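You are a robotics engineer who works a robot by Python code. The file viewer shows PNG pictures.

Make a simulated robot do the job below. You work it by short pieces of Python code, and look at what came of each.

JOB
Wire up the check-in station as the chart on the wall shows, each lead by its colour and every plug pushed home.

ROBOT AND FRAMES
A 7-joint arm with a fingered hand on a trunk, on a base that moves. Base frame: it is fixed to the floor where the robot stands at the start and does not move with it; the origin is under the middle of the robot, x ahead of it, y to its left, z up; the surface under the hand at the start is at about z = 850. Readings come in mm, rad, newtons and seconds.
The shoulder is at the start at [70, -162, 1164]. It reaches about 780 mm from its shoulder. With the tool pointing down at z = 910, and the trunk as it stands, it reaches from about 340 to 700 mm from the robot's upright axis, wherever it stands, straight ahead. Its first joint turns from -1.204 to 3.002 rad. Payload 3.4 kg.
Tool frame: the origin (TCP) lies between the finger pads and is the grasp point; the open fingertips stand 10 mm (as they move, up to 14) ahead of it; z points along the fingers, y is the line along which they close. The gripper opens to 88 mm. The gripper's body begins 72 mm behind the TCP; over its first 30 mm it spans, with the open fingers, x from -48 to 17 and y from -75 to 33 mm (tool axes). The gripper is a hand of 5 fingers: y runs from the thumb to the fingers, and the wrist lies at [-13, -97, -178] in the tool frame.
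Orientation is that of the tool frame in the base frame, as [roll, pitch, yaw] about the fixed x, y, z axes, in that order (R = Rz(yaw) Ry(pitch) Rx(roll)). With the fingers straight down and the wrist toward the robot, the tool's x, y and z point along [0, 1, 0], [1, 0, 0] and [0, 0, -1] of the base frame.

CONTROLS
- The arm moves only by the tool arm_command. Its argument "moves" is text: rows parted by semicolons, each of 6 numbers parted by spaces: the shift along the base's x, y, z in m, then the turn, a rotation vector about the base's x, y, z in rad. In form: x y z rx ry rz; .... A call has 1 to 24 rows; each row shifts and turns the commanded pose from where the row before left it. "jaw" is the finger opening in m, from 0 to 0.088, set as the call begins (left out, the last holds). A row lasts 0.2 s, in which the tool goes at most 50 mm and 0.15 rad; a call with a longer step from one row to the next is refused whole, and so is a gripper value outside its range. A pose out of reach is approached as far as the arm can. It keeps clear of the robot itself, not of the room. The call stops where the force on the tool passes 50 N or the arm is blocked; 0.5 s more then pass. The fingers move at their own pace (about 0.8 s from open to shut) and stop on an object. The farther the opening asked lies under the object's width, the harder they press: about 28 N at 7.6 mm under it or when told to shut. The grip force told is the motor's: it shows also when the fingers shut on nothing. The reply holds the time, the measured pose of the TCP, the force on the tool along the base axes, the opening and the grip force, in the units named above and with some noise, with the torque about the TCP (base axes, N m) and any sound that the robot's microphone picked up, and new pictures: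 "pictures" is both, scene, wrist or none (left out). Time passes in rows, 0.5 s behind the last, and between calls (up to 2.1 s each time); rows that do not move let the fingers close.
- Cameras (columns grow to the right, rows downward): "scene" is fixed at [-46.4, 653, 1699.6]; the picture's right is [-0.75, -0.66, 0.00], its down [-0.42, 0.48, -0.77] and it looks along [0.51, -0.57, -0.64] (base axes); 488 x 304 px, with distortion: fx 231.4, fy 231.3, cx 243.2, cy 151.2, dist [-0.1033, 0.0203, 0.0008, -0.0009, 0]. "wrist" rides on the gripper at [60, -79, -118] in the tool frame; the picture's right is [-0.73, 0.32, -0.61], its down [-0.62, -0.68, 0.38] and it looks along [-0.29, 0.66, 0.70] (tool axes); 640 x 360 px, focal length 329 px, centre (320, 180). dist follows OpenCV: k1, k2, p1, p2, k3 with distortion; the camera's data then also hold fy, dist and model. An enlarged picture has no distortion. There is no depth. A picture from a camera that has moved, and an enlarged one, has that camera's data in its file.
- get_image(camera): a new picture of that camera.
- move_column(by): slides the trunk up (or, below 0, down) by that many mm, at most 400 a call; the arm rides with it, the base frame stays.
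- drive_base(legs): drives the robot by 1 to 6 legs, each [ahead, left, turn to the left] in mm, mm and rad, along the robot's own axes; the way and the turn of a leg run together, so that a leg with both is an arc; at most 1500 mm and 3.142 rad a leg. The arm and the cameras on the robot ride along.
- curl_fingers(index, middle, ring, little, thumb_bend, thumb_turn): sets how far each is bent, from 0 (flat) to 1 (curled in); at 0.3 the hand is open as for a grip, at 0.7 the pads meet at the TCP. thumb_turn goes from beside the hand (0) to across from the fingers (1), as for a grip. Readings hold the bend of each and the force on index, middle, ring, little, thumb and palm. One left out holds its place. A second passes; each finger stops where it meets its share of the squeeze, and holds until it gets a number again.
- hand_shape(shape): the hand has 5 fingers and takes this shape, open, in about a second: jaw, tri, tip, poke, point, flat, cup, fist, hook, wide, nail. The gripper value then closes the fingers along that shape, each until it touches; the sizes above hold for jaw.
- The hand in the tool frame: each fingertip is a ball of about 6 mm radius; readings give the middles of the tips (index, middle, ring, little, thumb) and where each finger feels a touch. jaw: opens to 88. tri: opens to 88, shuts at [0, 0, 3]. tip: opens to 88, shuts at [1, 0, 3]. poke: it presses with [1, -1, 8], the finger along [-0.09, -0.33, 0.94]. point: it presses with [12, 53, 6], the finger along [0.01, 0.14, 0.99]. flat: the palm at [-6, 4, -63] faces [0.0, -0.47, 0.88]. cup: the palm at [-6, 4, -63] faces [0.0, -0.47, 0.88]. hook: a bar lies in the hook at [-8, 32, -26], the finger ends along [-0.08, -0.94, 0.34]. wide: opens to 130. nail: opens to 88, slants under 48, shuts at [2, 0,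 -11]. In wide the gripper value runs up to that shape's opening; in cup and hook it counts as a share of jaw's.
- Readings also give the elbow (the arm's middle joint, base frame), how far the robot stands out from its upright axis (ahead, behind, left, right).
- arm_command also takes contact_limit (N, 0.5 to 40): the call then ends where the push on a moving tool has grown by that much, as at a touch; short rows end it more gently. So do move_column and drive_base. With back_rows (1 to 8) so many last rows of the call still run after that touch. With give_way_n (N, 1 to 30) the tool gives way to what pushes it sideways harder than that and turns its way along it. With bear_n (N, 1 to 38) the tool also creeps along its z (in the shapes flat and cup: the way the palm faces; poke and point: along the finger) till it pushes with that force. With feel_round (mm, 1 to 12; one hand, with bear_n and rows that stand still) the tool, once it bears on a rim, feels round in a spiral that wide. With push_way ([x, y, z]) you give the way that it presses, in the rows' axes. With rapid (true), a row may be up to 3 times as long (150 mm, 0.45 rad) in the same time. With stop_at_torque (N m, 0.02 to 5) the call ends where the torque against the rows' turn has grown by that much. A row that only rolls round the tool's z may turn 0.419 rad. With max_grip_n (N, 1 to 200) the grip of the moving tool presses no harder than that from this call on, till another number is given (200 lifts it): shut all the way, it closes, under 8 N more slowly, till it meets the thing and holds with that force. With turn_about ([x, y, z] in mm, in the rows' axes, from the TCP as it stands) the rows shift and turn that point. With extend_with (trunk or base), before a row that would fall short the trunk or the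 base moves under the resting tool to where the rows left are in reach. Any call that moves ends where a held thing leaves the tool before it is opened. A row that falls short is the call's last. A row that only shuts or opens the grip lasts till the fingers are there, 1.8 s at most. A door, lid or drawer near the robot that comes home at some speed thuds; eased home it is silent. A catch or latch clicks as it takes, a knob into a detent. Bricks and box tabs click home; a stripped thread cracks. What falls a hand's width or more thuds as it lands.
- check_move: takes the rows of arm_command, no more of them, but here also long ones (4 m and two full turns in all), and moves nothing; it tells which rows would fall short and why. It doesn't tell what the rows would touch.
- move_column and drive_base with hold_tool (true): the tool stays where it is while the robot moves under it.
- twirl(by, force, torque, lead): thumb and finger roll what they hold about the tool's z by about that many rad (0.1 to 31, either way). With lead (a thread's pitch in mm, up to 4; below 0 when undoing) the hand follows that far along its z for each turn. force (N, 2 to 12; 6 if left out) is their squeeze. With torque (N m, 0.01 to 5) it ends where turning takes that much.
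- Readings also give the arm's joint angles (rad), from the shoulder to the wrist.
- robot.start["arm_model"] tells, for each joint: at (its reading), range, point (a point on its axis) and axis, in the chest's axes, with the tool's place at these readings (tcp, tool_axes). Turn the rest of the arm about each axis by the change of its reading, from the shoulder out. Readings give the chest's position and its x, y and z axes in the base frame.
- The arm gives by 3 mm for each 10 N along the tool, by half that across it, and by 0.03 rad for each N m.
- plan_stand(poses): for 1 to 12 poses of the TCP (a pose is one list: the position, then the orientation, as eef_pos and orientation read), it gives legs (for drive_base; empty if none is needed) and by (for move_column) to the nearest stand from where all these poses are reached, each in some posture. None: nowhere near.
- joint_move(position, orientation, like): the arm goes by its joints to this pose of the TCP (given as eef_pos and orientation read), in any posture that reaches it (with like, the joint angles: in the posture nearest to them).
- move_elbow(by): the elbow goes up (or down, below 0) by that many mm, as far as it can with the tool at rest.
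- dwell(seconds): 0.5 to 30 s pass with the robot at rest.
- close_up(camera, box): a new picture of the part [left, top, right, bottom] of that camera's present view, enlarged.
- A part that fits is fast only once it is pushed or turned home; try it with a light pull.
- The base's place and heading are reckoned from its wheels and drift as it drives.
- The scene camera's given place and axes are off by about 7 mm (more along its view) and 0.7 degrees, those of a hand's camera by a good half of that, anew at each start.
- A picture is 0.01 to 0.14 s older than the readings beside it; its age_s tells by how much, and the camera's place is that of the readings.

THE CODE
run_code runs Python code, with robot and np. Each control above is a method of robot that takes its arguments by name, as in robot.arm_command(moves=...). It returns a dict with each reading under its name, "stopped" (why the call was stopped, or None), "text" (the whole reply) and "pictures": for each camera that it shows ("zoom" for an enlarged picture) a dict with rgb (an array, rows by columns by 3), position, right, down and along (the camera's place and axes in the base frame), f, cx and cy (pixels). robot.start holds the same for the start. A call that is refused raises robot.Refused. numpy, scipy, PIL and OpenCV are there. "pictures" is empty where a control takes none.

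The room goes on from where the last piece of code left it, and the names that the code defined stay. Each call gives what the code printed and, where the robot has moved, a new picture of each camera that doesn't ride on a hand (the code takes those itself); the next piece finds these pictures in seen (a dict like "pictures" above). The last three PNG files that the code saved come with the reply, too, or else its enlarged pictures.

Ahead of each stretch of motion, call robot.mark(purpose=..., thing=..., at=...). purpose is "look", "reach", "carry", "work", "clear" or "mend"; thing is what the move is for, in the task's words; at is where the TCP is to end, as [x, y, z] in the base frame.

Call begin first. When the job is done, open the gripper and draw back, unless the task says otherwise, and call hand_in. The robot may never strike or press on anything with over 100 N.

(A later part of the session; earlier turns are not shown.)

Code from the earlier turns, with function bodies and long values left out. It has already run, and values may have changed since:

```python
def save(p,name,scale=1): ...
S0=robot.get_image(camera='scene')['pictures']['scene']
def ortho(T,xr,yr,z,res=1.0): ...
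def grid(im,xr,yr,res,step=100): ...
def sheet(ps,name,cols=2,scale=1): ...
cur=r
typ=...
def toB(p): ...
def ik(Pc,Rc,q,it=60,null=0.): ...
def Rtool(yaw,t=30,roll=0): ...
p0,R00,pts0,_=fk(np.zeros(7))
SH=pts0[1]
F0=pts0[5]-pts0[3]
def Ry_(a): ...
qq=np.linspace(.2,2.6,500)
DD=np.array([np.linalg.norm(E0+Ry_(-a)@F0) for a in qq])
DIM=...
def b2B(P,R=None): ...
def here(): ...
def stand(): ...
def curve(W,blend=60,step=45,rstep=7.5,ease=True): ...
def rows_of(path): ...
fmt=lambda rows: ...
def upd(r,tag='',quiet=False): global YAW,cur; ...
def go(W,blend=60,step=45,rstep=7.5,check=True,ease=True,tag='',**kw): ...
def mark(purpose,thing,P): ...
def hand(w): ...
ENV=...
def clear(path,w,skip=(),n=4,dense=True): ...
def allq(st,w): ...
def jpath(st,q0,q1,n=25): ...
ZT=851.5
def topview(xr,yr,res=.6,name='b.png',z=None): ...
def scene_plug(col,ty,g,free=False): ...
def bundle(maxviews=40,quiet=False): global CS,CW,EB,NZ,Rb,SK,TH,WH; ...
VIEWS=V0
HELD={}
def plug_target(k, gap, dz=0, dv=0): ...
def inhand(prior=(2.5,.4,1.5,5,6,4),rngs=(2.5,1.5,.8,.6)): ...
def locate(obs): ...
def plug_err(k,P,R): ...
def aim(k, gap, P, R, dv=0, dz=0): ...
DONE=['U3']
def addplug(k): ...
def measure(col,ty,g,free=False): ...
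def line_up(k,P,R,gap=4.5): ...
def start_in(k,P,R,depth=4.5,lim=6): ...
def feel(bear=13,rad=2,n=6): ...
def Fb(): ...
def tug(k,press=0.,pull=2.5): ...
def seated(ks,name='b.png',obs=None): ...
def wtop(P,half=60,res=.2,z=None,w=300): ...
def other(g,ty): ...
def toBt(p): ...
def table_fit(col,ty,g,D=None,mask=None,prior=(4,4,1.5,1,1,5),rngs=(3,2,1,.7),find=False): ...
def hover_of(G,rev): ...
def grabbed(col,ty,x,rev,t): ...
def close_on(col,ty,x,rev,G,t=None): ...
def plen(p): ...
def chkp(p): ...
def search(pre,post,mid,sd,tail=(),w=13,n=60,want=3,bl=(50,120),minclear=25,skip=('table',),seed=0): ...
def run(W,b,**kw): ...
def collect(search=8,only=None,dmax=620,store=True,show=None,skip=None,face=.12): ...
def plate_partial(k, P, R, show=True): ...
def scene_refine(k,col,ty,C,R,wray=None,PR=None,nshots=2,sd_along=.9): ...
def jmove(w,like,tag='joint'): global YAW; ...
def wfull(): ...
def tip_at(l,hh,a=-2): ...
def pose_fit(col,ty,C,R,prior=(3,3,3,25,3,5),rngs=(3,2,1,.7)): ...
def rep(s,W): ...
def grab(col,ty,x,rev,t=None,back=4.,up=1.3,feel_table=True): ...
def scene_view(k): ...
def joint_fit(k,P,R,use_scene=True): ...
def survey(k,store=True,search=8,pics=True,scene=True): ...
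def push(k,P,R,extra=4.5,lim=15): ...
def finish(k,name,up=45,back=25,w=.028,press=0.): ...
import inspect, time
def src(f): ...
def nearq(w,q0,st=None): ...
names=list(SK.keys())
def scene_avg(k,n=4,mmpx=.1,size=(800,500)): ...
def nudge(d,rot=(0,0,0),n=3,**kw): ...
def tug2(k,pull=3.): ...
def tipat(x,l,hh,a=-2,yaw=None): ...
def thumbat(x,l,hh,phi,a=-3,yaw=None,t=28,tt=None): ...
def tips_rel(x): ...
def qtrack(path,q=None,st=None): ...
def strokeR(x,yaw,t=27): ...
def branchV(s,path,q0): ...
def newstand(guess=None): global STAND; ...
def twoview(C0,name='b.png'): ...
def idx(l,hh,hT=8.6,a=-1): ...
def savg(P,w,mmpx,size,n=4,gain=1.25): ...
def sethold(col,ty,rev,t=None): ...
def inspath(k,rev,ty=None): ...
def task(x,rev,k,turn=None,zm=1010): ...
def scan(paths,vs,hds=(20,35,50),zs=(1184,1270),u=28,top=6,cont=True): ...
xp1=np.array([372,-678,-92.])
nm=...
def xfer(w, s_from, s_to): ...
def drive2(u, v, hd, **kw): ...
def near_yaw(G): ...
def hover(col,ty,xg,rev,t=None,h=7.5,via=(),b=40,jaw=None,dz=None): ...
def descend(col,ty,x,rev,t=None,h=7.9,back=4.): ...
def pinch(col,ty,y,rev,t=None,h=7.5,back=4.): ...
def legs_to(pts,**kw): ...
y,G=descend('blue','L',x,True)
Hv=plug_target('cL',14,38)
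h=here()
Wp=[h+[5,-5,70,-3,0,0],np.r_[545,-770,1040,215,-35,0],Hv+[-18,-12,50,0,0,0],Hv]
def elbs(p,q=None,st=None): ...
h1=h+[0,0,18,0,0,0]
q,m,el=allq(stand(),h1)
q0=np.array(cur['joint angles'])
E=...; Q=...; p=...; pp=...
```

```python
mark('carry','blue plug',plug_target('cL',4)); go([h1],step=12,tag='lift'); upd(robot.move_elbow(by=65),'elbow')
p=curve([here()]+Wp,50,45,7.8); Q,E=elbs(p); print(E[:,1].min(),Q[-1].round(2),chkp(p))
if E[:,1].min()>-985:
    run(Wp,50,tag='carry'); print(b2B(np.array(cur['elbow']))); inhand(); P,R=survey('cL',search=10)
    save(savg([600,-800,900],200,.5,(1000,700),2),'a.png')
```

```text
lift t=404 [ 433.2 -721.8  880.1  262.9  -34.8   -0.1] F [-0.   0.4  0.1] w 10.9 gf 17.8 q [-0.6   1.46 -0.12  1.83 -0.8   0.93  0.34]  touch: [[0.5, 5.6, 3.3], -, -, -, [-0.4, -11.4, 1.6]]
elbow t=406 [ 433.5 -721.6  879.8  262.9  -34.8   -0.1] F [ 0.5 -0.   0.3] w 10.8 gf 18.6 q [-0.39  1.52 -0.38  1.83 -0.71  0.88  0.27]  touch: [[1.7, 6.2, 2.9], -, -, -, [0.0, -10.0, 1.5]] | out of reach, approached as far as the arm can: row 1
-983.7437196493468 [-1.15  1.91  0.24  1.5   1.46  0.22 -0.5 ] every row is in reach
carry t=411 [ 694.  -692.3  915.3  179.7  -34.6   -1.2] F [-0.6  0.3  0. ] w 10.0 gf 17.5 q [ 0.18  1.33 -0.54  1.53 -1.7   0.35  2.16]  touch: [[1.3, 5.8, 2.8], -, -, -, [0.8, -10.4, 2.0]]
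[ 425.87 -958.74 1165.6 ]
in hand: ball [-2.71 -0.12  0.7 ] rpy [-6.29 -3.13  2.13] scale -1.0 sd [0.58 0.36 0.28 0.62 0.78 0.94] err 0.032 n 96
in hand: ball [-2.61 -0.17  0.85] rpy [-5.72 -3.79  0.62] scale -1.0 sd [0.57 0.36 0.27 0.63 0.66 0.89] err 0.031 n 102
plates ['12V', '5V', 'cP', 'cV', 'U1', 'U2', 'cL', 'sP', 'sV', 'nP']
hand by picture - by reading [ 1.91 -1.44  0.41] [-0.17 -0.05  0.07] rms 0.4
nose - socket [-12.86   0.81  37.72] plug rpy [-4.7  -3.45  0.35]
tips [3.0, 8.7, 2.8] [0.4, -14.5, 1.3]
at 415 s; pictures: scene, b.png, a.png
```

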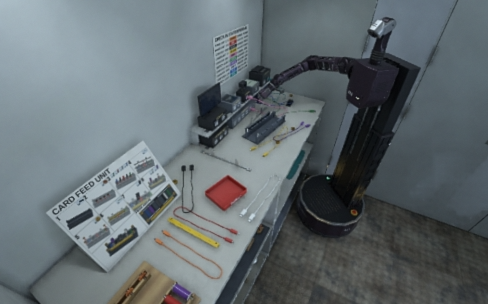

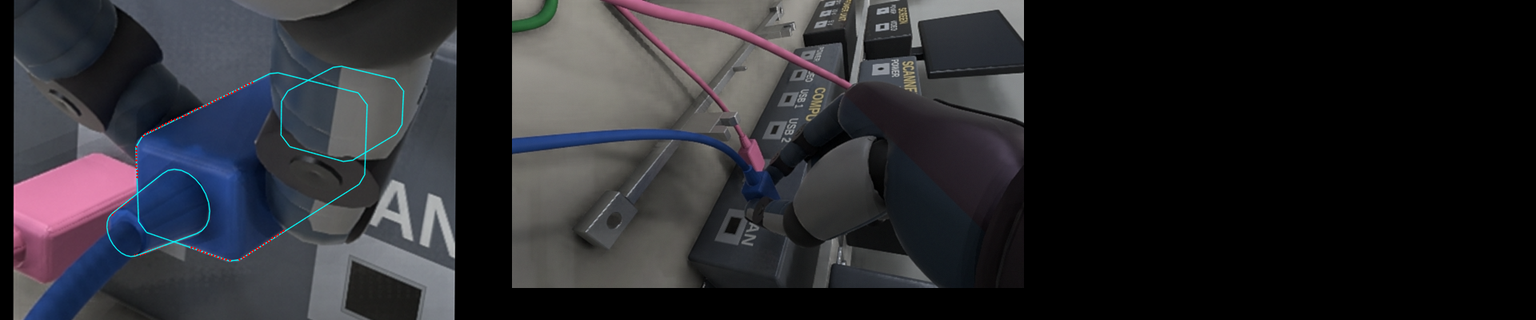

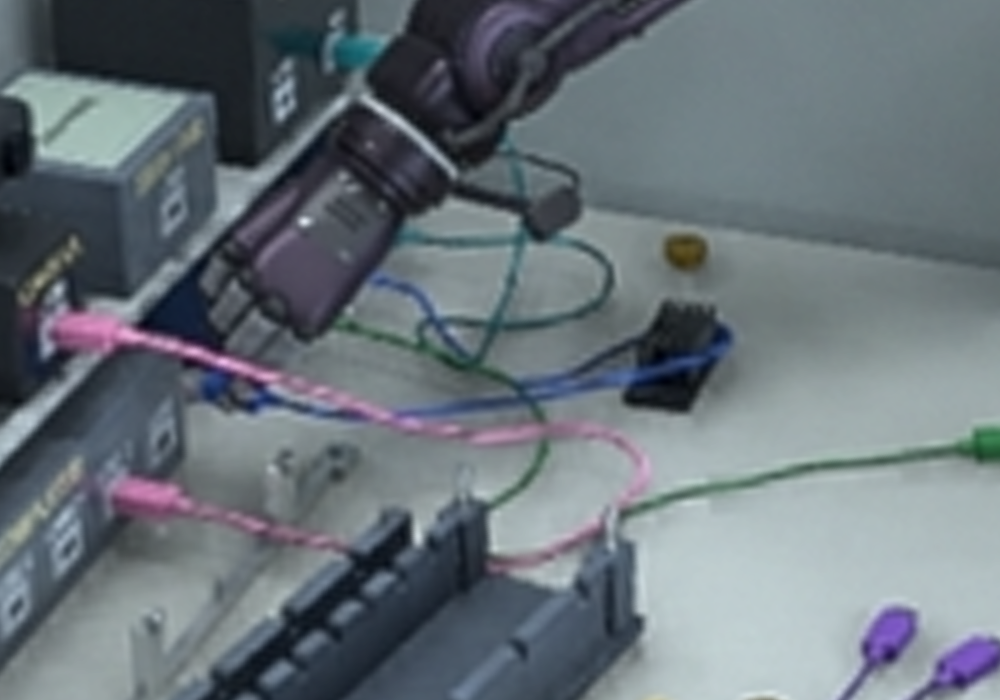

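```python
bundle(quiet=True); P,R=locate(VIEWS[-1]['obs'])
def aim2(k,gap,P,R,tmax=None,dv=0,dz=0,dyaw=0,droll=0):
    # as aim, but with the hand's tilt limited; the nose stays on the socket's axis
    A=aim(k,gap,P,R,dv,dz); nose=HELD['C']+HELD['R'][:,0]*(DIM[HELD['ty']][0]/2+DIM[HELD['ty']][4]); N=A[:3]+Rtool(*A[3:])@nose; B=A.copy()
    if tmax is not None: B[4]=min(A[4],tmax) if HELD['rev'] else max(A[4],tmax)
    B[3]+=dyaw; B[5]+=droll; B[:3]=N-Rtool(*B[3:])@nose; return B
A=aim2('cL',4.5,P,R,-33); print(aim('cL',4.5,P,R),A,clear([A+[17,0,0,0,0,0]],12,n=4))
go([A+[-5,0,6,0,0,0],A],blend=8,step=14,tag='line up'); P,R=survey('cL',search=5)
```

```text
CW [-2.12  1.45 -2.    0.47 -2.54  6.09] sd [0.42 0.24 0.47 0.68 0.36 0.44] WH [27.13 19.16] EB [-0.02 -0.13] stand [-3.26  5.68  2.92] rms [0.5, 0.3, 0.4, 0.2, 0.3, 0.3, 0.5, 0.4, 0.3, 0.3, 0.4, 0.4, 0.4, 0.3, 0.4, 0.3, 0.6, 0.3, 0.4, 0.3, 0.3, 0.8, 0.3, 0.5]
hand by picture - by reading [ 1.4  -1.52  0.37] [-0.17 -0.04  0.06] rms 0.4
[ 703.16 -693.42  879.33  179.12  -31.12   -5.86] [ 703.06 -693.31  878.35  179.12  -33.     -5.86] [(3.8, 'curl', 'comp'), (8.0, 'curl', 'shelf'), (10.8, 'itip', 'comp'), (11.2, 'ttip', 'comp')]
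line up t=418 [ 702.6 -694.3  878.4  178.8  -33.3   -6.1] F [-0.2  0.3  0.1] w 9.9 gf 18.1 q [ 0.13  1.19 -0.44  1.36 -1.35  0.34  1.74]  touch: [[2.0, 5.8, 3.0], -, -, -, [1.7, -10.4, 2.2]]
in hand: ball [-2.58 -0.22  0.55] rpy [-5.44 -5.64 -2.19] scale -1.0 sd [0.55 0.36 0.27 0.71 0.74 1.03] err 0.036 n 107
plates ['12V', '5V', 'cP', 'cV', 'U1', 'sV']
hand by picture - by reading [ 1.63 -0.76 -0.04] [-0.08 -0.03  0.07] rms 0.4
nose - socket [-5.32 -2.02  0.41] plug rpy [ 0.53 -3.84 -3.45]
joint: change [ 0.65  0.72 -0.53  0.17  0.77  1.02] scale -0.3 grow -0.07 dP [0.16 0.03 0.07] n 105 43
nose - socket [-4.39 -0.81 -0.36] plug rpy [ 0.69 -3.07 -2.42]
tips [3.0, 8.7, 2.8] [1.7, -15.0, 1.7]
at 418 s; pictures: scene, b.png
```

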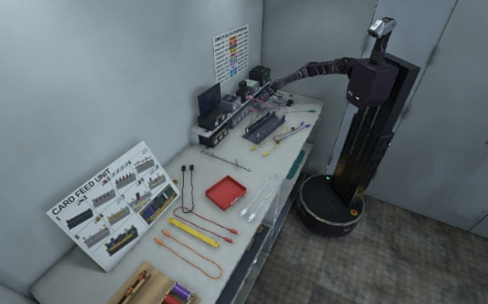

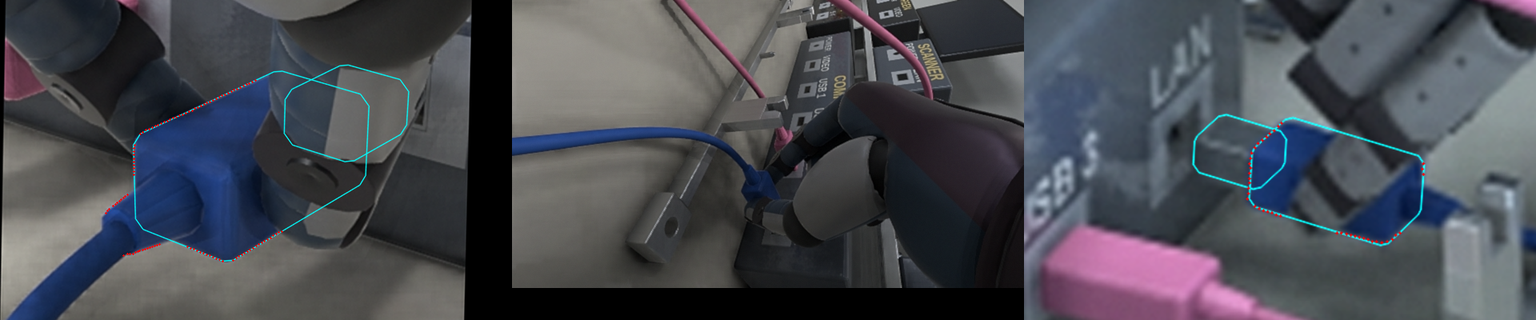

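```python
def start_in(k,P,R,depth=5,lim=7,tmax=None,**kw):
    mark('work','%s plug into its socket'%HELD['col'],plug_target(k,-DIM[HELD['ty']][4]))
    e,_=plug_err(k,P,R); g=min(-e[0]-.5,2.); A=aim2(k,g,P,R,tmax,**kw); B=aim2(k,-depth,P,R,tmax,**kw); h=here()
    n=2 if np.abs(A-h)[1:].max()>1 else 1
    path=np.vstack([np.linspace(h,A,n+1),np.linspace(A,B,5)[1:]])
    r=upd(robot.arm_command(moves=fmt(rows_of(path)),contact_limit=lim),'start')
    return survey(k,store=False,search=5)
P,R=start_in('cL',P,R,tmax=-32)
```

```text
nose - socket [-4.39 -0.81 -0.36] plug rpy [ 0.69 -3.07 -2.42]
start t=420 [ 709.9 -694.6  878.9  180.9  -31.5   -5.3] F [-5.2 -0.6  1.2] w 9.7 gf 18.4 q [ 0.19  1.14 -0.42  1.26 -1.29  0.48  1.61]  touch: [[1.3, 6.6, 3.2], -, -, -, [2.0, -10.7, 2.1]]
in hand: ball [-2.55 -0.14  1.56] rpy [-4.96 -7.51 -4.28] scale 0.1 sd [0.49 0.36 0.28 0.67 0.53 0.71] err 0.043 n 113
plates ['12V', '5V', 'cP', 'cV', 'U1', 'nP']
hand by picture - by reading [ 1.93  0.1  -0.13] [-0.02 -0.04  0.11] rms 0.3
nose - socket [ 2.61 -0.34  0.14] plug rpy [ 0.23 -3.85 -3.25]
joint: change [-0.19 -0.2   0.15 -0.08 -0.05 -0.04] scale -0.1 grow -0.09 dP [ 0.08 -0.04  0.12] n 113 42
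nose - socket [ 2.47 -0.58  0.42] plug rpy [ 0.15 -3.9  -3.29]
tips [0.9, 9.3, 3.3] [3.1, -13.1, 1.3]
at 419 s; pictures: scene, b.png
```

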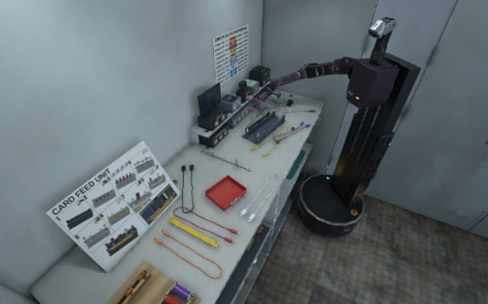

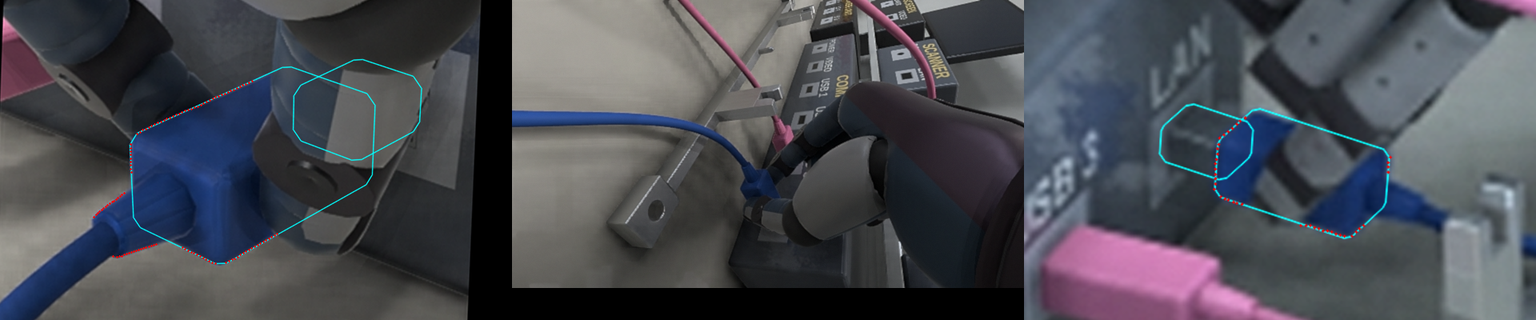

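```python
def push2(k,P,R,extra=4.5,lim=15,f=.75,side=(0,0)):
    e,Rp=plug_err(k,P,R); D=DIM[HELD['ty']]; d=D[4]-.3-e[0]+extra; L=D[4]+D[0]/2+2.5-e[0]/2; ax=(R@HELD['R'])[:,0]
    lat=np.clip(f*L*ax[1:],-2.2,2.2)+side; n=max(3,int((d-2)/1.4))
    rows=nudge([2,*lat],n=2)+nudge([d-2,0,0],n=n); print('lat',lat,'d %.1f'%d)
    upd(robot.arm_command(moves=fmt(rows),contact_limit=lim),'push'); return survey(k,store=False,search=5)
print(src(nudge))
P,R=push2('cL',P,R,lim=13)
```

```text
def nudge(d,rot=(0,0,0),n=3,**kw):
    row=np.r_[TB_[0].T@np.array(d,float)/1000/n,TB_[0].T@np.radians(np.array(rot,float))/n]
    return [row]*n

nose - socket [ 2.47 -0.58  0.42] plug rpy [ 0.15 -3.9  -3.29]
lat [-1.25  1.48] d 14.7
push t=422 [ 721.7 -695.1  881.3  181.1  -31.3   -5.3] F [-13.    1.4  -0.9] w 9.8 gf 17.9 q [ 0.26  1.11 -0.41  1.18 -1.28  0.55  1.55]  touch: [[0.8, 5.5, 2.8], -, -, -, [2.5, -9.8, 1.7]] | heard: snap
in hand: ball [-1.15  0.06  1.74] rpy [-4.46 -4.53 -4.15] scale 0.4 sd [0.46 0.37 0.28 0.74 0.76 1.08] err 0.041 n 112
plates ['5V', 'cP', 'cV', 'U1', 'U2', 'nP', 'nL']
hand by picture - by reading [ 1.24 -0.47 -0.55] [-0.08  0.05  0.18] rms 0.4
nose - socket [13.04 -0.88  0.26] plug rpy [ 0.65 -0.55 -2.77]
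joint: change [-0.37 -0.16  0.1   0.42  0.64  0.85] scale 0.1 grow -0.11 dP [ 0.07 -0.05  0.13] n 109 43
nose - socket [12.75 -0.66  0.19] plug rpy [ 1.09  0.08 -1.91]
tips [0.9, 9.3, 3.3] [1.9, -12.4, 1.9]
at 422 s; pictures: scene, b.png
```

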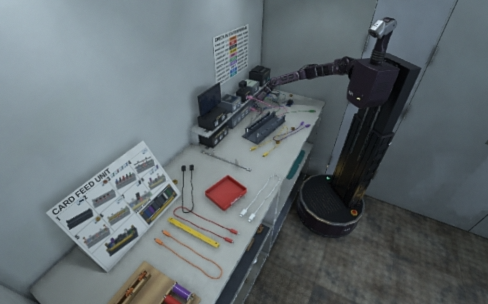

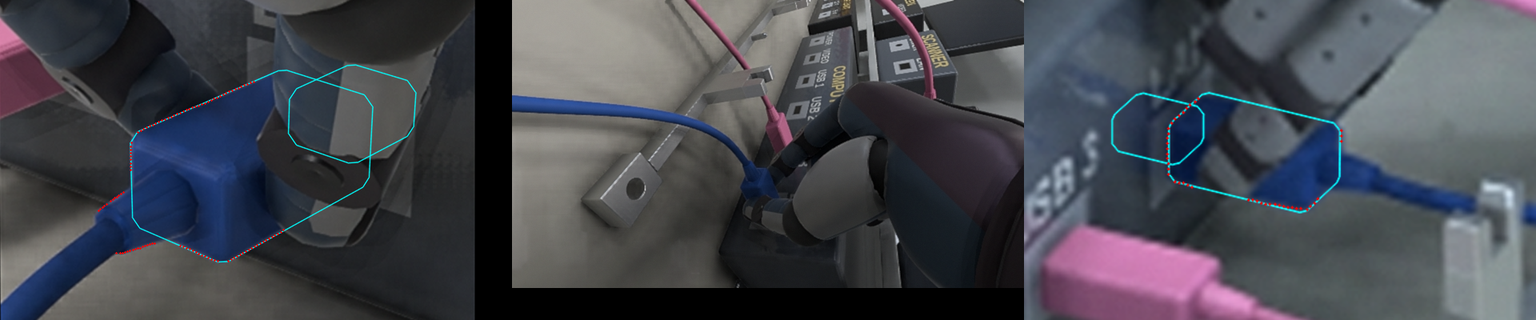

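```python
finish('cL','blue plug',up=55,back=22)
topview((300,760),(-1030,-150),.62,'a.png');
```

```text
pull t=423 [ 718.5 -694.6  880.8  180.8  -31.5   -5.3] F [-0.5 -0.2 -2. ] w 9.9 gf 18.1 q [ 0.22  1.13 -0.42  1.23 -1.29  0.5   1.59]  touch: [[0.4, 5.8, 2.7], -, -, -, [0.7, -10.1, 2.2]]
in hand: ball [-2.81  0.11  1.3 ] rpy [-5.01 -3.87 -2.13] scale 0.0 sd [0.5  0.37 0.27 0.69 0.78 1.07] err 0.038 n 100
plates ['5V', 'cP', 'cV', 'U1', 'U2', 'nP', 'nL']
hand by picture - by reading [ 1.87 -1.38 -0.7 ] [-0.01 -0.15  0.12] rms 0.3
nose - socket [12.63 -1.01  0.51] plug rpy [ 0.19 -0.42 -1.07]
joint: change [-0.05  0.1  -0.09  0.27  0.55  0.8 ] scale -0.0 grow -0.10 dP [ 0.08 -0.03  0.11] n 99 40
nose - socket [12.66 -0.55  0.26] plug rpy [ 0.46  0.13 -0.27]
tips [0.9, 9.3, 3.3] [0.4, -13.3, 1.5]
nose - socket [12.66 -0.55  0.26] plug rpy [ 0.46  0.13 -0.27]
release t=426 [ 694.5 -693.4  936.3  180.8  -31.6   -5.3] F [ 0.1  0.3 -0.7] w 29.1 gf 0.1 q [ 0.13  1.37 -0.45  1.51 -1.33  0.38  1.88]  
plates ['19V', '12V', '5V', 'cP', 'cV', 'U1', 'U2', 'sP', 'sV', 'nP']
hand by picture - by reading [ 2.   -1.39  0.06] [ 0.03 -0.07  0.16] rms 0.3
cL body front - plate [-0.1   0.13 -0.29] rpy [1.   0.18 0.32] err 0.038 n 156
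at 426 s; pictures: scene, b.png, a.png
```

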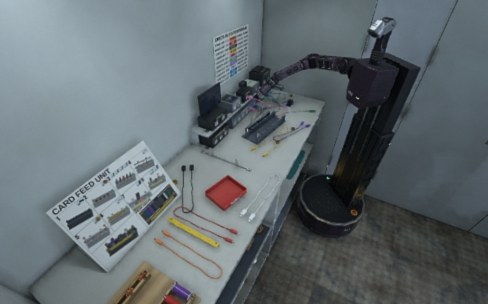

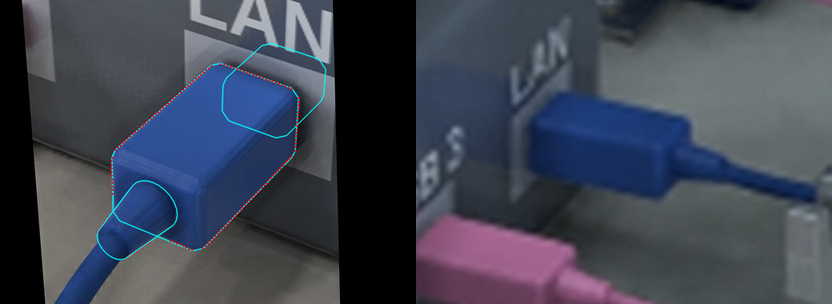

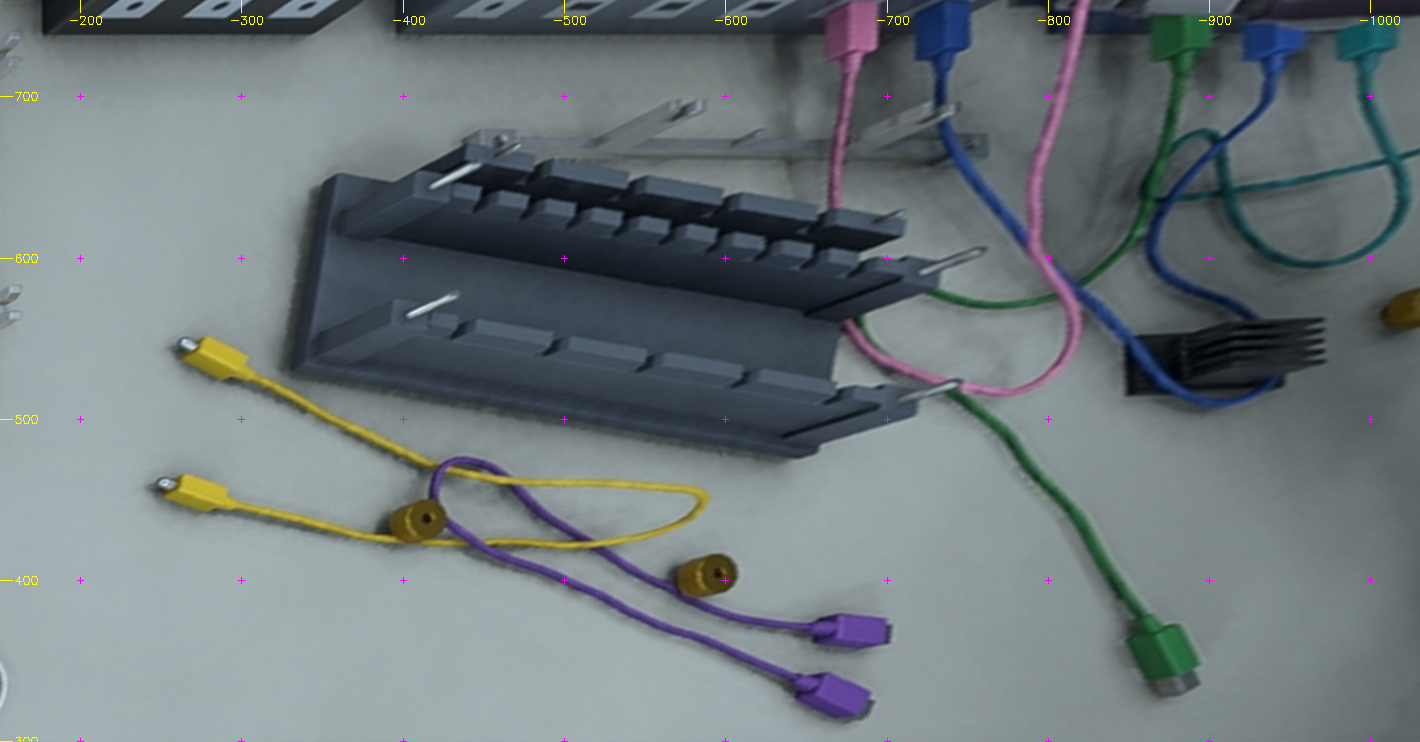

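```python
S_=toB(S0); a=grid(ortho([S_],(300,640),(-700,-200),ZT+7,.5),(300,640),(-700,-200),.5)
S1p=dict(S_); S1p['rgb']=robot.get_image(camera='scene')['pictures']['scene']['rgb']; b=grid(ortho([S1p],(300,640),(-700,-200),ZT+7,.5),(300,640),(-700,-200),.5)
sheet([a,b],'a.png',2)
import glob,os; print(sorted(glob.glob('*.png'))[:30],len(glob.glob('*.png')))
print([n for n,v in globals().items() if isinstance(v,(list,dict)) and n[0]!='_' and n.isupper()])
```

```text
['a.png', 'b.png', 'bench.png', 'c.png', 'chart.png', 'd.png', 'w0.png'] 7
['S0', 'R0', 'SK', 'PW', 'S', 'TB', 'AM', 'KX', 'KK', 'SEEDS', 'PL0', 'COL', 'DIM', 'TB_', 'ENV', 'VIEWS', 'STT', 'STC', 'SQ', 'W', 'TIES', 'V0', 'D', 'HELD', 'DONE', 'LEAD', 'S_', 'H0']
at 426 s; pictures: a.png
```

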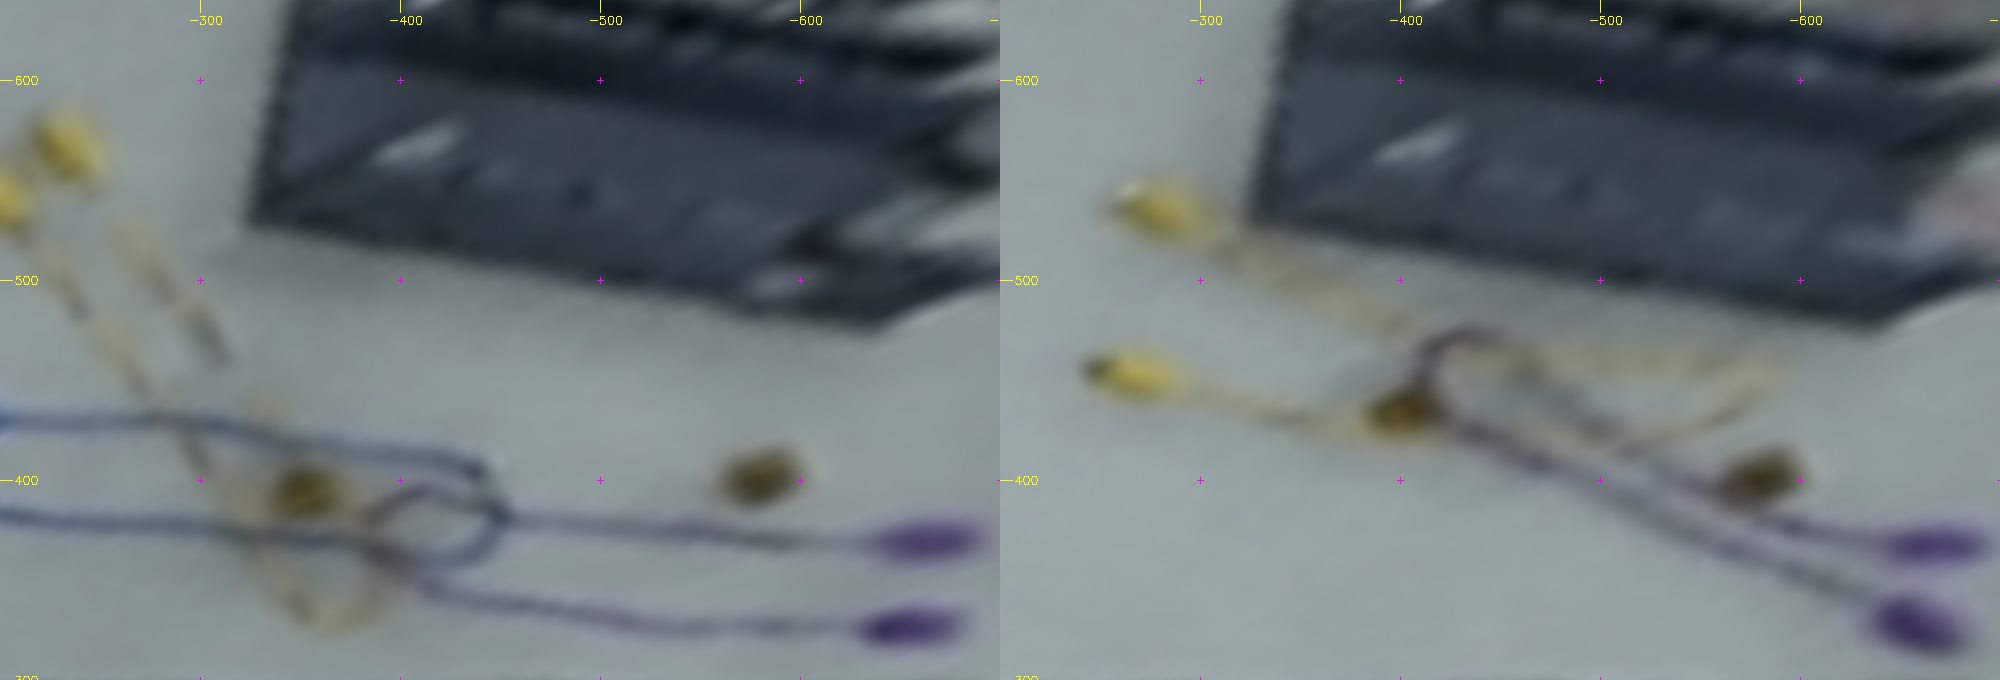

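```python
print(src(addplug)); ENV['nut1']=(np.array([434,-402,859.]),)+tuple(ENV['nut1'][1:]); ENV['nut2']=(np.array([400,-580,859.]),)+tuple(ENV['nut2'][1:])
E0=dict(ENV); rem=[k for k in names if k not in DONE]
for k in rem: addplug(k)
for k in rem:
    for rev in (True,False):
        I=inspath(k,rev); I[-1,0]-=15-DIM[typ[k]][4]
        c=clear(I,DIM[typ[k]][1],skip=('plug'+k,),n=30); seen_={}
        for d,a,b in c:
            if d<12 and b not in seen_: seen_[b]=(d,a)
        print(k,'rev' if rev else 'nor',seen_)
ENV.clear(); ENV.update(E0)
```

```text
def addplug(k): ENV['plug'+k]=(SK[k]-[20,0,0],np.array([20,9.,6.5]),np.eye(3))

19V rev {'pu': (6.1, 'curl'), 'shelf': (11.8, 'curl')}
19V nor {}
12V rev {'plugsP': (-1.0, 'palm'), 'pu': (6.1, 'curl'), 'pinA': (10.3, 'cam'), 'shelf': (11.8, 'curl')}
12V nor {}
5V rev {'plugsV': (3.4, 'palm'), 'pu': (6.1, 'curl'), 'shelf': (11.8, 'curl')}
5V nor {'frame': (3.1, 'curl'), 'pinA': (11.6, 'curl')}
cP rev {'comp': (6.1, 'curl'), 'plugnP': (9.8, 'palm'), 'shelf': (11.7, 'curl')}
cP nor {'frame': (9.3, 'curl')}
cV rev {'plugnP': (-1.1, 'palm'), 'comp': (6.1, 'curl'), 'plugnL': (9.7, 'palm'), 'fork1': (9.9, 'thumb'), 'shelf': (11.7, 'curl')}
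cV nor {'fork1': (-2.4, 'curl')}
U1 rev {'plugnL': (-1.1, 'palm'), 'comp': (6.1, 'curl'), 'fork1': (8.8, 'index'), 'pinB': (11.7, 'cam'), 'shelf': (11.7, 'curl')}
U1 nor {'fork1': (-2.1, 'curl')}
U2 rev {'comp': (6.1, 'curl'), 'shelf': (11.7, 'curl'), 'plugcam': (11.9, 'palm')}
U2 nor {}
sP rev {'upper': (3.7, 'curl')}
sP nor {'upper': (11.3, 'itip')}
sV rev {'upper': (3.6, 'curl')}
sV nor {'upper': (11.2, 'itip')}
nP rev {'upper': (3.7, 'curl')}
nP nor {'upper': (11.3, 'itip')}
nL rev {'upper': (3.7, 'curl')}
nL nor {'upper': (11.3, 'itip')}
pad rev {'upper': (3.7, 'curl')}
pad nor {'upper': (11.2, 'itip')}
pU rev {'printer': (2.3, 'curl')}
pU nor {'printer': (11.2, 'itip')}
at 426 s; pictures: none, as the robot has not moved
```

```python
def inspath(k,rev,t=None):
    sv=dict(HELD); sethold('x',typ[k],rev,t); p=[plug_target(k,16,36) if rev else plug_target(k,26,34),plug_target(k,4),plug_target(k,-DIM[typ[k]][4]-4)]; HELD.update(sv); return np.array(p)
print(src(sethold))
for k in rem: addplug(k)
for k in ('12V','5V','cP','cV','U1'):
    for t in (35,40,45):
        I=inspath(k,True,t); I[-1,0]-=4; c=clear(I[1:],DIM[typ[k]][1],skip=('plug'+k,),n=30); seen_={}
        for d,a,b in c:
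            if d<14 and b not in seen_: seen_[b]=(d,a)
        print(k,I[0,4].round(),seen_)
ENV.clear(); ENV.update(E0)
for c,g in [('p1',[368,-671,-95]),('p2',[328,-661,-114])]:
    x,ims,e,n=scene_plug('purple','U',g); print(c,x,e,n); globals()['x'+c]=np.array(x[:3])
for c,g in [('y1',[453,-272,78]),('y2',[538,-285,68])]:
    x,ims,e,n=scene_plug('yellow','P',g); print(c,x,e,n); globals()['x'+c]=np.array(x[:3])
```

```text
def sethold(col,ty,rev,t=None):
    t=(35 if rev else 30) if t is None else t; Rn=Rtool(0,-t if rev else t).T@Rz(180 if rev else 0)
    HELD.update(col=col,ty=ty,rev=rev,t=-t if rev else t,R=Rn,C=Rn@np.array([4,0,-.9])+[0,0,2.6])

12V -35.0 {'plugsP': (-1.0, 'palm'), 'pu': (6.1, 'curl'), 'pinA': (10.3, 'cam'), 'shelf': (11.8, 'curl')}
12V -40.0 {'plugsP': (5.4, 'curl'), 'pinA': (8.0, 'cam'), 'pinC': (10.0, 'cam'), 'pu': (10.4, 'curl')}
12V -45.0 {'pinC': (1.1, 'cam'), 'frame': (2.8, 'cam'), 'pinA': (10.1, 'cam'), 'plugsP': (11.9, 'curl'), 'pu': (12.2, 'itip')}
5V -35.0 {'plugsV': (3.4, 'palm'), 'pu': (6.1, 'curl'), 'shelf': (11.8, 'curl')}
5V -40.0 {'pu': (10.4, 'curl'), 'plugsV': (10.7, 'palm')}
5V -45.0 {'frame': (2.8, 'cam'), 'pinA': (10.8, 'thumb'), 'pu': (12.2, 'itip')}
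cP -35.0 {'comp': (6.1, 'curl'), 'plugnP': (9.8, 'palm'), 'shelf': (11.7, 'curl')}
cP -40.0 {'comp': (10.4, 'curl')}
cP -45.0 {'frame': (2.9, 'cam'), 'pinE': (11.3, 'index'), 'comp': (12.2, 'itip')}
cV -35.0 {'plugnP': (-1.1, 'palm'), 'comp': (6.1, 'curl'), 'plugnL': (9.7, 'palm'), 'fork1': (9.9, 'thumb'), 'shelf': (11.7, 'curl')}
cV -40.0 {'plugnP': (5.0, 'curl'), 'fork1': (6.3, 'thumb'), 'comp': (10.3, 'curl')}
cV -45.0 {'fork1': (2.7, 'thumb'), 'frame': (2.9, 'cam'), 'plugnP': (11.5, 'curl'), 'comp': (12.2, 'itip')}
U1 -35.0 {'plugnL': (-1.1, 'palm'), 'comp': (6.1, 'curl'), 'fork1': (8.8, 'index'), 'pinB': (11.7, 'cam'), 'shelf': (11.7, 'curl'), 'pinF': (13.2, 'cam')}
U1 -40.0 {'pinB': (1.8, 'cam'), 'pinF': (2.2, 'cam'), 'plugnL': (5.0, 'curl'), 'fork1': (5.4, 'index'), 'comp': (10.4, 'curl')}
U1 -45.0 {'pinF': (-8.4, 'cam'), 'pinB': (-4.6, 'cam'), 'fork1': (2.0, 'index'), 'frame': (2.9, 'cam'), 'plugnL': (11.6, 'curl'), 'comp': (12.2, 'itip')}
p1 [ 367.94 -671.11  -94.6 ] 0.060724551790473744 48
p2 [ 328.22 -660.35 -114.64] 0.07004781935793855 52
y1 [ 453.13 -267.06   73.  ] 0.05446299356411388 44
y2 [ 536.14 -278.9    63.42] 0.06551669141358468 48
at 426 s; pictures: 2009_zoom.png, 2010_zoom.png, 2011_zoom.png
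```

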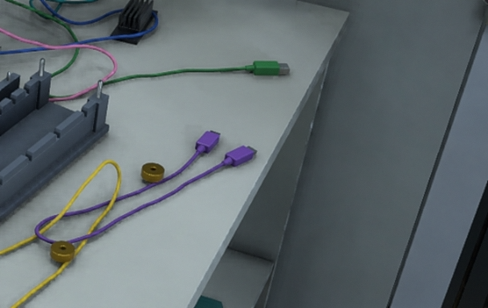

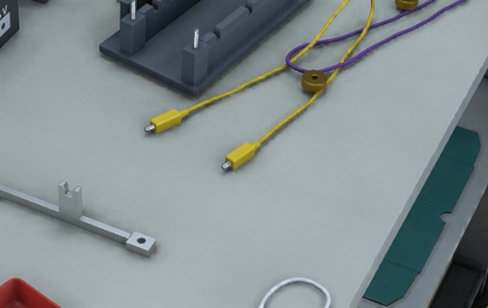

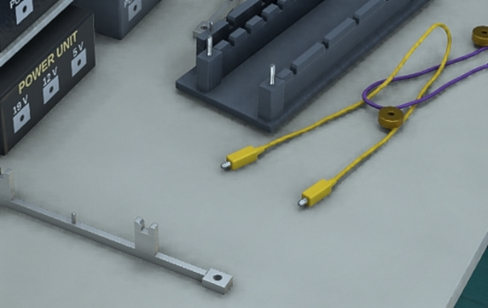

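```python
t0=time.time()
for rev in (True,False):
    T1=task(xp1,rev,'U1'); print('p1 rev',rev,T1[[1,3,-1]].round(0).tolist(),clear(T1[:2],30,n=2))
    for u in (28,-30): scan([T1],(-300,-380,-460,-540,-620),(0,20,40,60),(1184,1260),u=u,top=3)
print(time.time()-t0)
```

```text
p1 rev True [[368.0, -666.0, 861.0, 85.0, -35.0, 0.0], [531.0, -600.0, 1010.0, 133.0, -35.0, 0.0], [723.0, -535.0, 879.0, 180.0, -35.0, -0.0]] [(26.9, 'curl', 'table'), (46.1, 'index', 'nut2')]
Traceback (most recent call last):
  File "code199", line 18, in scan
    a=dp((u,v,hd,z),c); m.append((-1,None) if a is None else (round(float(a[1].max()),2),a[0][a[1].argmax()].round(1).tolist()))
  File "code23", line 56, in dp
    a=allq(st,w)
  File "code23", line 47, in allq
    a=aik(*tochest(st,w[:3],Rtool(*w[3:])),fl)
  File "code14", line 10, in aik
    q4=np.interp(-d,-DD,qq); R4=Ry_(-q4); w0=E0+R4@F0; w0/=np.linalg.norm(w0); n=W/d
                                             ~~^~~~~~
TypeError: unsupported operand type(s) for +: 'dict' and 'float'
at 426 s; pictures: none, as the robot has not moved
```

```python
import linecache,types
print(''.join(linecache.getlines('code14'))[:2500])
used={}
for n_,f_ in list(globals().items()):
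    if isinstance(f_,types.FunctionType) and f_.__code__.co_filename.startswith('code'):
        def nm(c):
            import dis
            s=set(i.argval for i in dis.get_instructions(c) if i.opname=='LOAD_GLOBAL')
            for k_ in c.co_consts:
                if isinstance(k_,types.CodeType): s|=nm(k_)
            return s
        for g_ in nm(f_.__code__):
            if g_ in globals() and not callable(globals()[g_]) and not isinstance(globals()[g_],types.ModuleType): used.setdefault(g_,[]).append(n_)
print({k:v[:2] for k,v in used.items()})
```

```text
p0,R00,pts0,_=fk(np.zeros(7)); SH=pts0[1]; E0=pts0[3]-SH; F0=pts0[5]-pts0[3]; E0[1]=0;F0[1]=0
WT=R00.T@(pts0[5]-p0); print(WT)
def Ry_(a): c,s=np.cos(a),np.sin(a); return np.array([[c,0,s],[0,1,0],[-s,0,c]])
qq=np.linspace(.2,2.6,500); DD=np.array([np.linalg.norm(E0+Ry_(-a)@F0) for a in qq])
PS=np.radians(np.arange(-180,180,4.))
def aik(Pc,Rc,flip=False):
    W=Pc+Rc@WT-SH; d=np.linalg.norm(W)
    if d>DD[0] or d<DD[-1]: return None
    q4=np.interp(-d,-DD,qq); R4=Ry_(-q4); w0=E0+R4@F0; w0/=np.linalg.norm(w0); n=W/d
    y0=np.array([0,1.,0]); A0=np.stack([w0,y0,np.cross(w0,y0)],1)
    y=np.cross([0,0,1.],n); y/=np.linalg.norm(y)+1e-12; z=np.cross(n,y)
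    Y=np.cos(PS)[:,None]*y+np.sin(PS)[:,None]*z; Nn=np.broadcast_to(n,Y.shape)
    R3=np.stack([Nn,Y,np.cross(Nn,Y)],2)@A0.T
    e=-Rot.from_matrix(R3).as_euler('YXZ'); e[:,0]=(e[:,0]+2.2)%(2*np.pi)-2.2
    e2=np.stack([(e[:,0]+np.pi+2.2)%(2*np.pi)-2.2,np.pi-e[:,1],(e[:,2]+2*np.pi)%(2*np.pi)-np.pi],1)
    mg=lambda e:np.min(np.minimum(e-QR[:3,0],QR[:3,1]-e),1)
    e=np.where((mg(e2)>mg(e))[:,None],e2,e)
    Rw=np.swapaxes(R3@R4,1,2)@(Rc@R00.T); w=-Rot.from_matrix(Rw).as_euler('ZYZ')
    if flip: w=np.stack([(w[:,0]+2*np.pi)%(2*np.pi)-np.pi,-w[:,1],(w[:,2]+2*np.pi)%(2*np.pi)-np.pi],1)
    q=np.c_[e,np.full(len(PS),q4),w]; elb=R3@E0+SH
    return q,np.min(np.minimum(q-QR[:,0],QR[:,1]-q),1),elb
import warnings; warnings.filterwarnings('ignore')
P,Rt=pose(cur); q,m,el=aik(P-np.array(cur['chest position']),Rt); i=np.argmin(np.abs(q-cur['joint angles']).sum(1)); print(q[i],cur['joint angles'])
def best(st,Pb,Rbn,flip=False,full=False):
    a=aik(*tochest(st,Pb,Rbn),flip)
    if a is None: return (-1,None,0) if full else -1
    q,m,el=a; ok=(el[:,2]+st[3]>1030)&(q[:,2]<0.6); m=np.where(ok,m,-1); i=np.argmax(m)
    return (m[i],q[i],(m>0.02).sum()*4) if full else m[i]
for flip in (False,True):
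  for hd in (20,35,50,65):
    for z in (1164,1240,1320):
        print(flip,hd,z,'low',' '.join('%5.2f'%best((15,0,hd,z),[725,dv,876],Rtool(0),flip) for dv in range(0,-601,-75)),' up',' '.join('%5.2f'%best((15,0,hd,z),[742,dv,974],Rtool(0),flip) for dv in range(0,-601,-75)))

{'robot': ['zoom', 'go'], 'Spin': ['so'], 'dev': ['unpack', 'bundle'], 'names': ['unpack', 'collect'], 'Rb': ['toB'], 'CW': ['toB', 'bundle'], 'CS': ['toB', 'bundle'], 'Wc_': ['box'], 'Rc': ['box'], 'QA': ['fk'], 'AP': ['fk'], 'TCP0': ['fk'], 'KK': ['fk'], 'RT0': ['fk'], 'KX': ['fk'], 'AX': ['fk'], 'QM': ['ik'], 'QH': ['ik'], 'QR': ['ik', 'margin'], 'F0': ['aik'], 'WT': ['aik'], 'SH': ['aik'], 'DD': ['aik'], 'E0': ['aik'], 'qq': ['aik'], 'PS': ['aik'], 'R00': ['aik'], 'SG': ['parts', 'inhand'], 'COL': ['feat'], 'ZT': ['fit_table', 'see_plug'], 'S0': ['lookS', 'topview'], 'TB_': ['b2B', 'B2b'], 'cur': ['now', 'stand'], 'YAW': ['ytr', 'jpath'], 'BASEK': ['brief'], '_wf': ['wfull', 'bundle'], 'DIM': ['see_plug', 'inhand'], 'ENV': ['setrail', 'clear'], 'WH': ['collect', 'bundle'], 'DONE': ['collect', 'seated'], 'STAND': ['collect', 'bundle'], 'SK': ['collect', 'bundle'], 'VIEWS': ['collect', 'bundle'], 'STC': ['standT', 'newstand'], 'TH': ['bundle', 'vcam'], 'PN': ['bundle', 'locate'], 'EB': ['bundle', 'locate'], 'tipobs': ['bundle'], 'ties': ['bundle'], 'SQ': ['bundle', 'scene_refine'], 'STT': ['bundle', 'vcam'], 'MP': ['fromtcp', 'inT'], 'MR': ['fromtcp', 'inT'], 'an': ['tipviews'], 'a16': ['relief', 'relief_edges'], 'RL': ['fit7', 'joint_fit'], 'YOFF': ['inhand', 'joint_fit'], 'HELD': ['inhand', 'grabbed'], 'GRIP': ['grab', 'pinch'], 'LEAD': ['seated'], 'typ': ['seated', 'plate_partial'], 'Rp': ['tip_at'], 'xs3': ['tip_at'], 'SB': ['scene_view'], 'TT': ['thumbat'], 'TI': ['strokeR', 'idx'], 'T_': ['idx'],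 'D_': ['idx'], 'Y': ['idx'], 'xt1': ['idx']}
at 426 s; pictures: none, as the robot has not moved
```

```python
E0=pts0[3]-SH; E0[1]=0; print(E0,np.abs(DD[0]-np.linalg.norm(E0+Ry_(-qq[0])@F0)))
t0=time.time()
for rev in (True,False):
    T1=task(xp1,rev,'U1'); print('p1 rev',rev,T1[[1,3,-1]].round(0).tolist(),clear(T1[:2],30,n=2))
    for u in (28,-30): scan([T1],(-300,-380,-460,-540,-620),(0,20,40,60),(1184,1260),u=u,top=3)
print(time.time()-t0)
```

```text
[  28.63    0.   -308.85] 0.0
p1 rev True [[368.0, -666.0, 861.0, 85.0, -35.0, 0.0], [531.0, -600.0, 1010.0, 133.0, -35.0, 0.0], [723.0, -535.0, 879.0, 180.0, -35.0, -0.0]] [(26.9, 'curl', 'table'), (46.1, 'index', 'nut2')]
(-300, 40, 1260) [(0.11, [-1.0, 0.1, 0.9, 2.3, 0.1, -1.0, 0.2])]
(-300, 60, 1184) [(0.08, [-1.1, -0.3, 1.5, 2.3, 0.5, -1.0, -0.1])]
(-380, 60, 1260) [(0.03, [-1.1, -0.3, 1.0, 2.4, -0.0, -1.0, 0.3])]
(-380, 60, 1184) [(-0.01, [0.6, 2.2, -2.2, 2.4, -0.1, -1.2, 2.2])]
(-540, 40, 1260) [(-0.04, [1.5, -0.4, 2.6, 2.4, 0.4, -0.7, -2.4])]
(-620, 60, 1260) [(-0.06, [1.3, -0.4, 2.4, 2.4, 0.1, -0.6, -1.8])]
p1 rev False [[368.0, -666.0, 861.0, -95.0, 30.0, 0.0], [526.0, -600.0, 1010.0, -47.0, 30.0, 0.0], [723.0, -535.0, 879.0, 0.0, 30.0, -0.0]] [(15.6, 'curl', 'table'), (26.4, 'curl', 'nut2')]
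(-300, 60, 1260) [(0.52, [2.3, 1.3, 2.0, 1.7, -0.5, 0.5, 0.2])]
(-300, 60, 1184) [(0.51, [1.7, 1.0, 2.0, 1.9, 0.7, 0.6, -0.9])]
(-300, 40, 1184) [(0.48, [1.4, 0.4, 2.0, 2.0, -2.1, -0.9, 2.1])]
(-300, 60, 1184) [(0.59, [2.1, 1.1, 1.9, 1.7, 0.1, 0.7, -0.3])]
(-380, 60, 1184) [(0.53, [2.4, 1.0, 2.0, 1.9, -0.3, 0.7, 0.2])]
(-300, 60, 1260) [(0.48, [-0.5, 1.8, -1.3, 1.5, -0.6, 0.8, 0.3])]
14.878731727600098
at 426 s; pictures: none, as the robot has not moved
```

```python
for t in (30,26,22,18,14):
    I=inspath('U1',False,t); I[-1,0]-=3
    for nm_,pp in (('gap4',I[1:2]),('in',I[1:]),('hover',I[:2])):
        c=clear(pp,16,n=30); seen_={}
        for d,a,b in c:
            if d<12 and b not in seen_: seen_[b]=(d,a)
        print(t,nm_,seen_)
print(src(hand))
```

```text
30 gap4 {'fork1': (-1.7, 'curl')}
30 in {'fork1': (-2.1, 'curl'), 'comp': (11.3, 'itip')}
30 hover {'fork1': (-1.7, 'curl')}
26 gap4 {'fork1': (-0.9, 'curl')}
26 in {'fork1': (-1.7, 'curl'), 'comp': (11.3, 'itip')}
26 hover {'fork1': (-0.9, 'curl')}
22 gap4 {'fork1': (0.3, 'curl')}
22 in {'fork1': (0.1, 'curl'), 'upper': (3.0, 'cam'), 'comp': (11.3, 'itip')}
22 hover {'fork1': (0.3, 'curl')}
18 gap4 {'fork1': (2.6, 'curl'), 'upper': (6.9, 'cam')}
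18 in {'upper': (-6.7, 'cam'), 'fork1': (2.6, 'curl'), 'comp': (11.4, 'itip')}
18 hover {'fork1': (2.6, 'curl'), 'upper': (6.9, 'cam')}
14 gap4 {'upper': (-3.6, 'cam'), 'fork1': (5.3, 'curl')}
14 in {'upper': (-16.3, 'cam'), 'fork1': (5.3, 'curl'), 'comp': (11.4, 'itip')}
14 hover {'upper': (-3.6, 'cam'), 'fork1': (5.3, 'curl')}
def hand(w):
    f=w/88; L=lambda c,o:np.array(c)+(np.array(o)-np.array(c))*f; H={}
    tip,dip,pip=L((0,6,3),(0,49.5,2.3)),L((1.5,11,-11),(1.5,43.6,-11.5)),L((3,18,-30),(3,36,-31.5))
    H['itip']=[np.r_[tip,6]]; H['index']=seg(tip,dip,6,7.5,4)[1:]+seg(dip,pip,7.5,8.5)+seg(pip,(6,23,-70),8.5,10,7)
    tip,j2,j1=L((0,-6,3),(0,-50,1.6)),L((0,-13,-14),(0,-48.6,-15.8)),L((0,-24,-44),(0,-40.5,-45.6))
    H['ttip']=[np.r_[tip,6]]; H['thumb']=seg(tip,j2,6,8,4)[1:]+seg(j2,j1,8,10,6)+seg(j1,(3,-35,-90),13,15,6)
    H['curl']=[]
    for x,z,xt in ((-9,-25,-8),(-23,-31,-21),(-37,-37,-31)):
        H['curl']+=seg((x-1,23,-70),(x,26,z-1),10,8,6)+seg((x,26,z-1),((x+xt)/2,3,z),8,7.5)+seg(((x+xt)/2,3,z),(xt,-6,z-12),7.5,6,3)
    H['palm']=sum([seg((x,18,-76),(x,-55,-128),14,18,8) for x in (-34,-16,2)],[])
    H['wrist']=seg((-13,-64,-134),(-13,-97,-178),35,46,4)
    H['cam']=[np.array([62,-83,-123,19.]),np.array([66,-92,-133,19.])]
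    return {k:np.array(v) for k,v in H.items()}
at 426 s; pictures: none, as the robot has not moved
```

```python
for t in (30,25):
  for sk,ro in ((0,0),(6,0),(9,0),(12,0),(-8,0),(0,5),(0,-5),(6,4),(6,-4)):
    I=inspath('U1',False,t); I[-1,0]-=3; I[:,3]+=sk; I[:,5]+=ro; print(t,sk,ro,clear(I,16,n=2))
T1=task(xp1,True,'U1')
scan([T1],(-150,-220,-290,-360),(15,30,45,60,75),(1200,1280,1360),u=28,top=5);
```

```text
30 0 0 [(-2.1, 'curl', 'fork1'), (11.3, 'itip', 'comp')]
30 6 0 [(0.1, 'curl', 'fork1'), (9.9, 'itip', 'comp')]
30 9 0 [(1.6, 'curl', 'fork1'), (9.1, 'itip', 'comp')]
30 12 0 [(3.2, 'curl', 'fork1'), (8.4, 'itip', 'comp')]
30 -8 0 [(-8.8, 'curl', 'fork1'), (9.4, 'ttip', 'comp')]
30 0 5 [(-1.3, 'curl', 'fork1'), (11.3, 'itip', 'comp')]
30 0 -5 [(-3.5, 'curl', 'fork1'), (11.3, 'itip', 'comp')]
30 6 4 [(1.3, 'curl', 'fork1'), (9.9, 'itip', 'comp')]
30 6 -4 [(-1.0, 'curl', 'fork1'), (9.8, 'itip', 'comp')]
25 0 0 [(-1.4, 'curl', 'fork1'), (10.3, 'cam', 'upper')]
25 6 0 [(3.0, 'curl', 'fork1'), (9.9, 'itip', 'comp')]
25 9 0 [(4.0, 'curl', 'fork1'), (9.2, 'itip', 'comp')]
25 12 0 [(5.2, 'curl', 'fork1'), (8.5, 'itip', 'comp')]
25 -8 0 [(-4.6, 'curl', 'fork1'), (-1.2, 'cam', 'upper')]
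25 0 5 [(-0.0, 'curl', 'fork1'), (10.4, 'cam', 'upper')]
25 0 -5 [(-2.7, 'curl', 'fork1'), (10.3, 'cam', 'upper')]
25 6 4 [(4.0, 'curl', 'fork1'), (9.9, 'itip', 'comp')]
25 6 -4 [(1.9, 'curl', 'fork1'), (9.9, 'itip', 'comp')]
(-290, 60, 1200) [(0.12, [-1.0, -0.3, 1.5, 2.2, 0.5, -1.0, -0.2])]
(-360, 60, 1280) [(0.11, [-1.0, -0.3, 1.1, 2.2, -0.0, -0.9, 0.2])]
(-290, 45, 1200) [(0.07, [0.7, 2.2, -2.3, 2.4, -0.4, -1.2, 2.1])]
(-360, 45, 1280) [(0.04, [-1.1, 0.1, 0.7, 2.3, -0.2, -1.1, 0.5])]
(-360, 30, 1280) [(-0.01, [-1.1, 0.8, 0.3, 2.4, -0.3, -1.4, 1.1])]
at 426 s; pictures: none, as the robot has not moved
```

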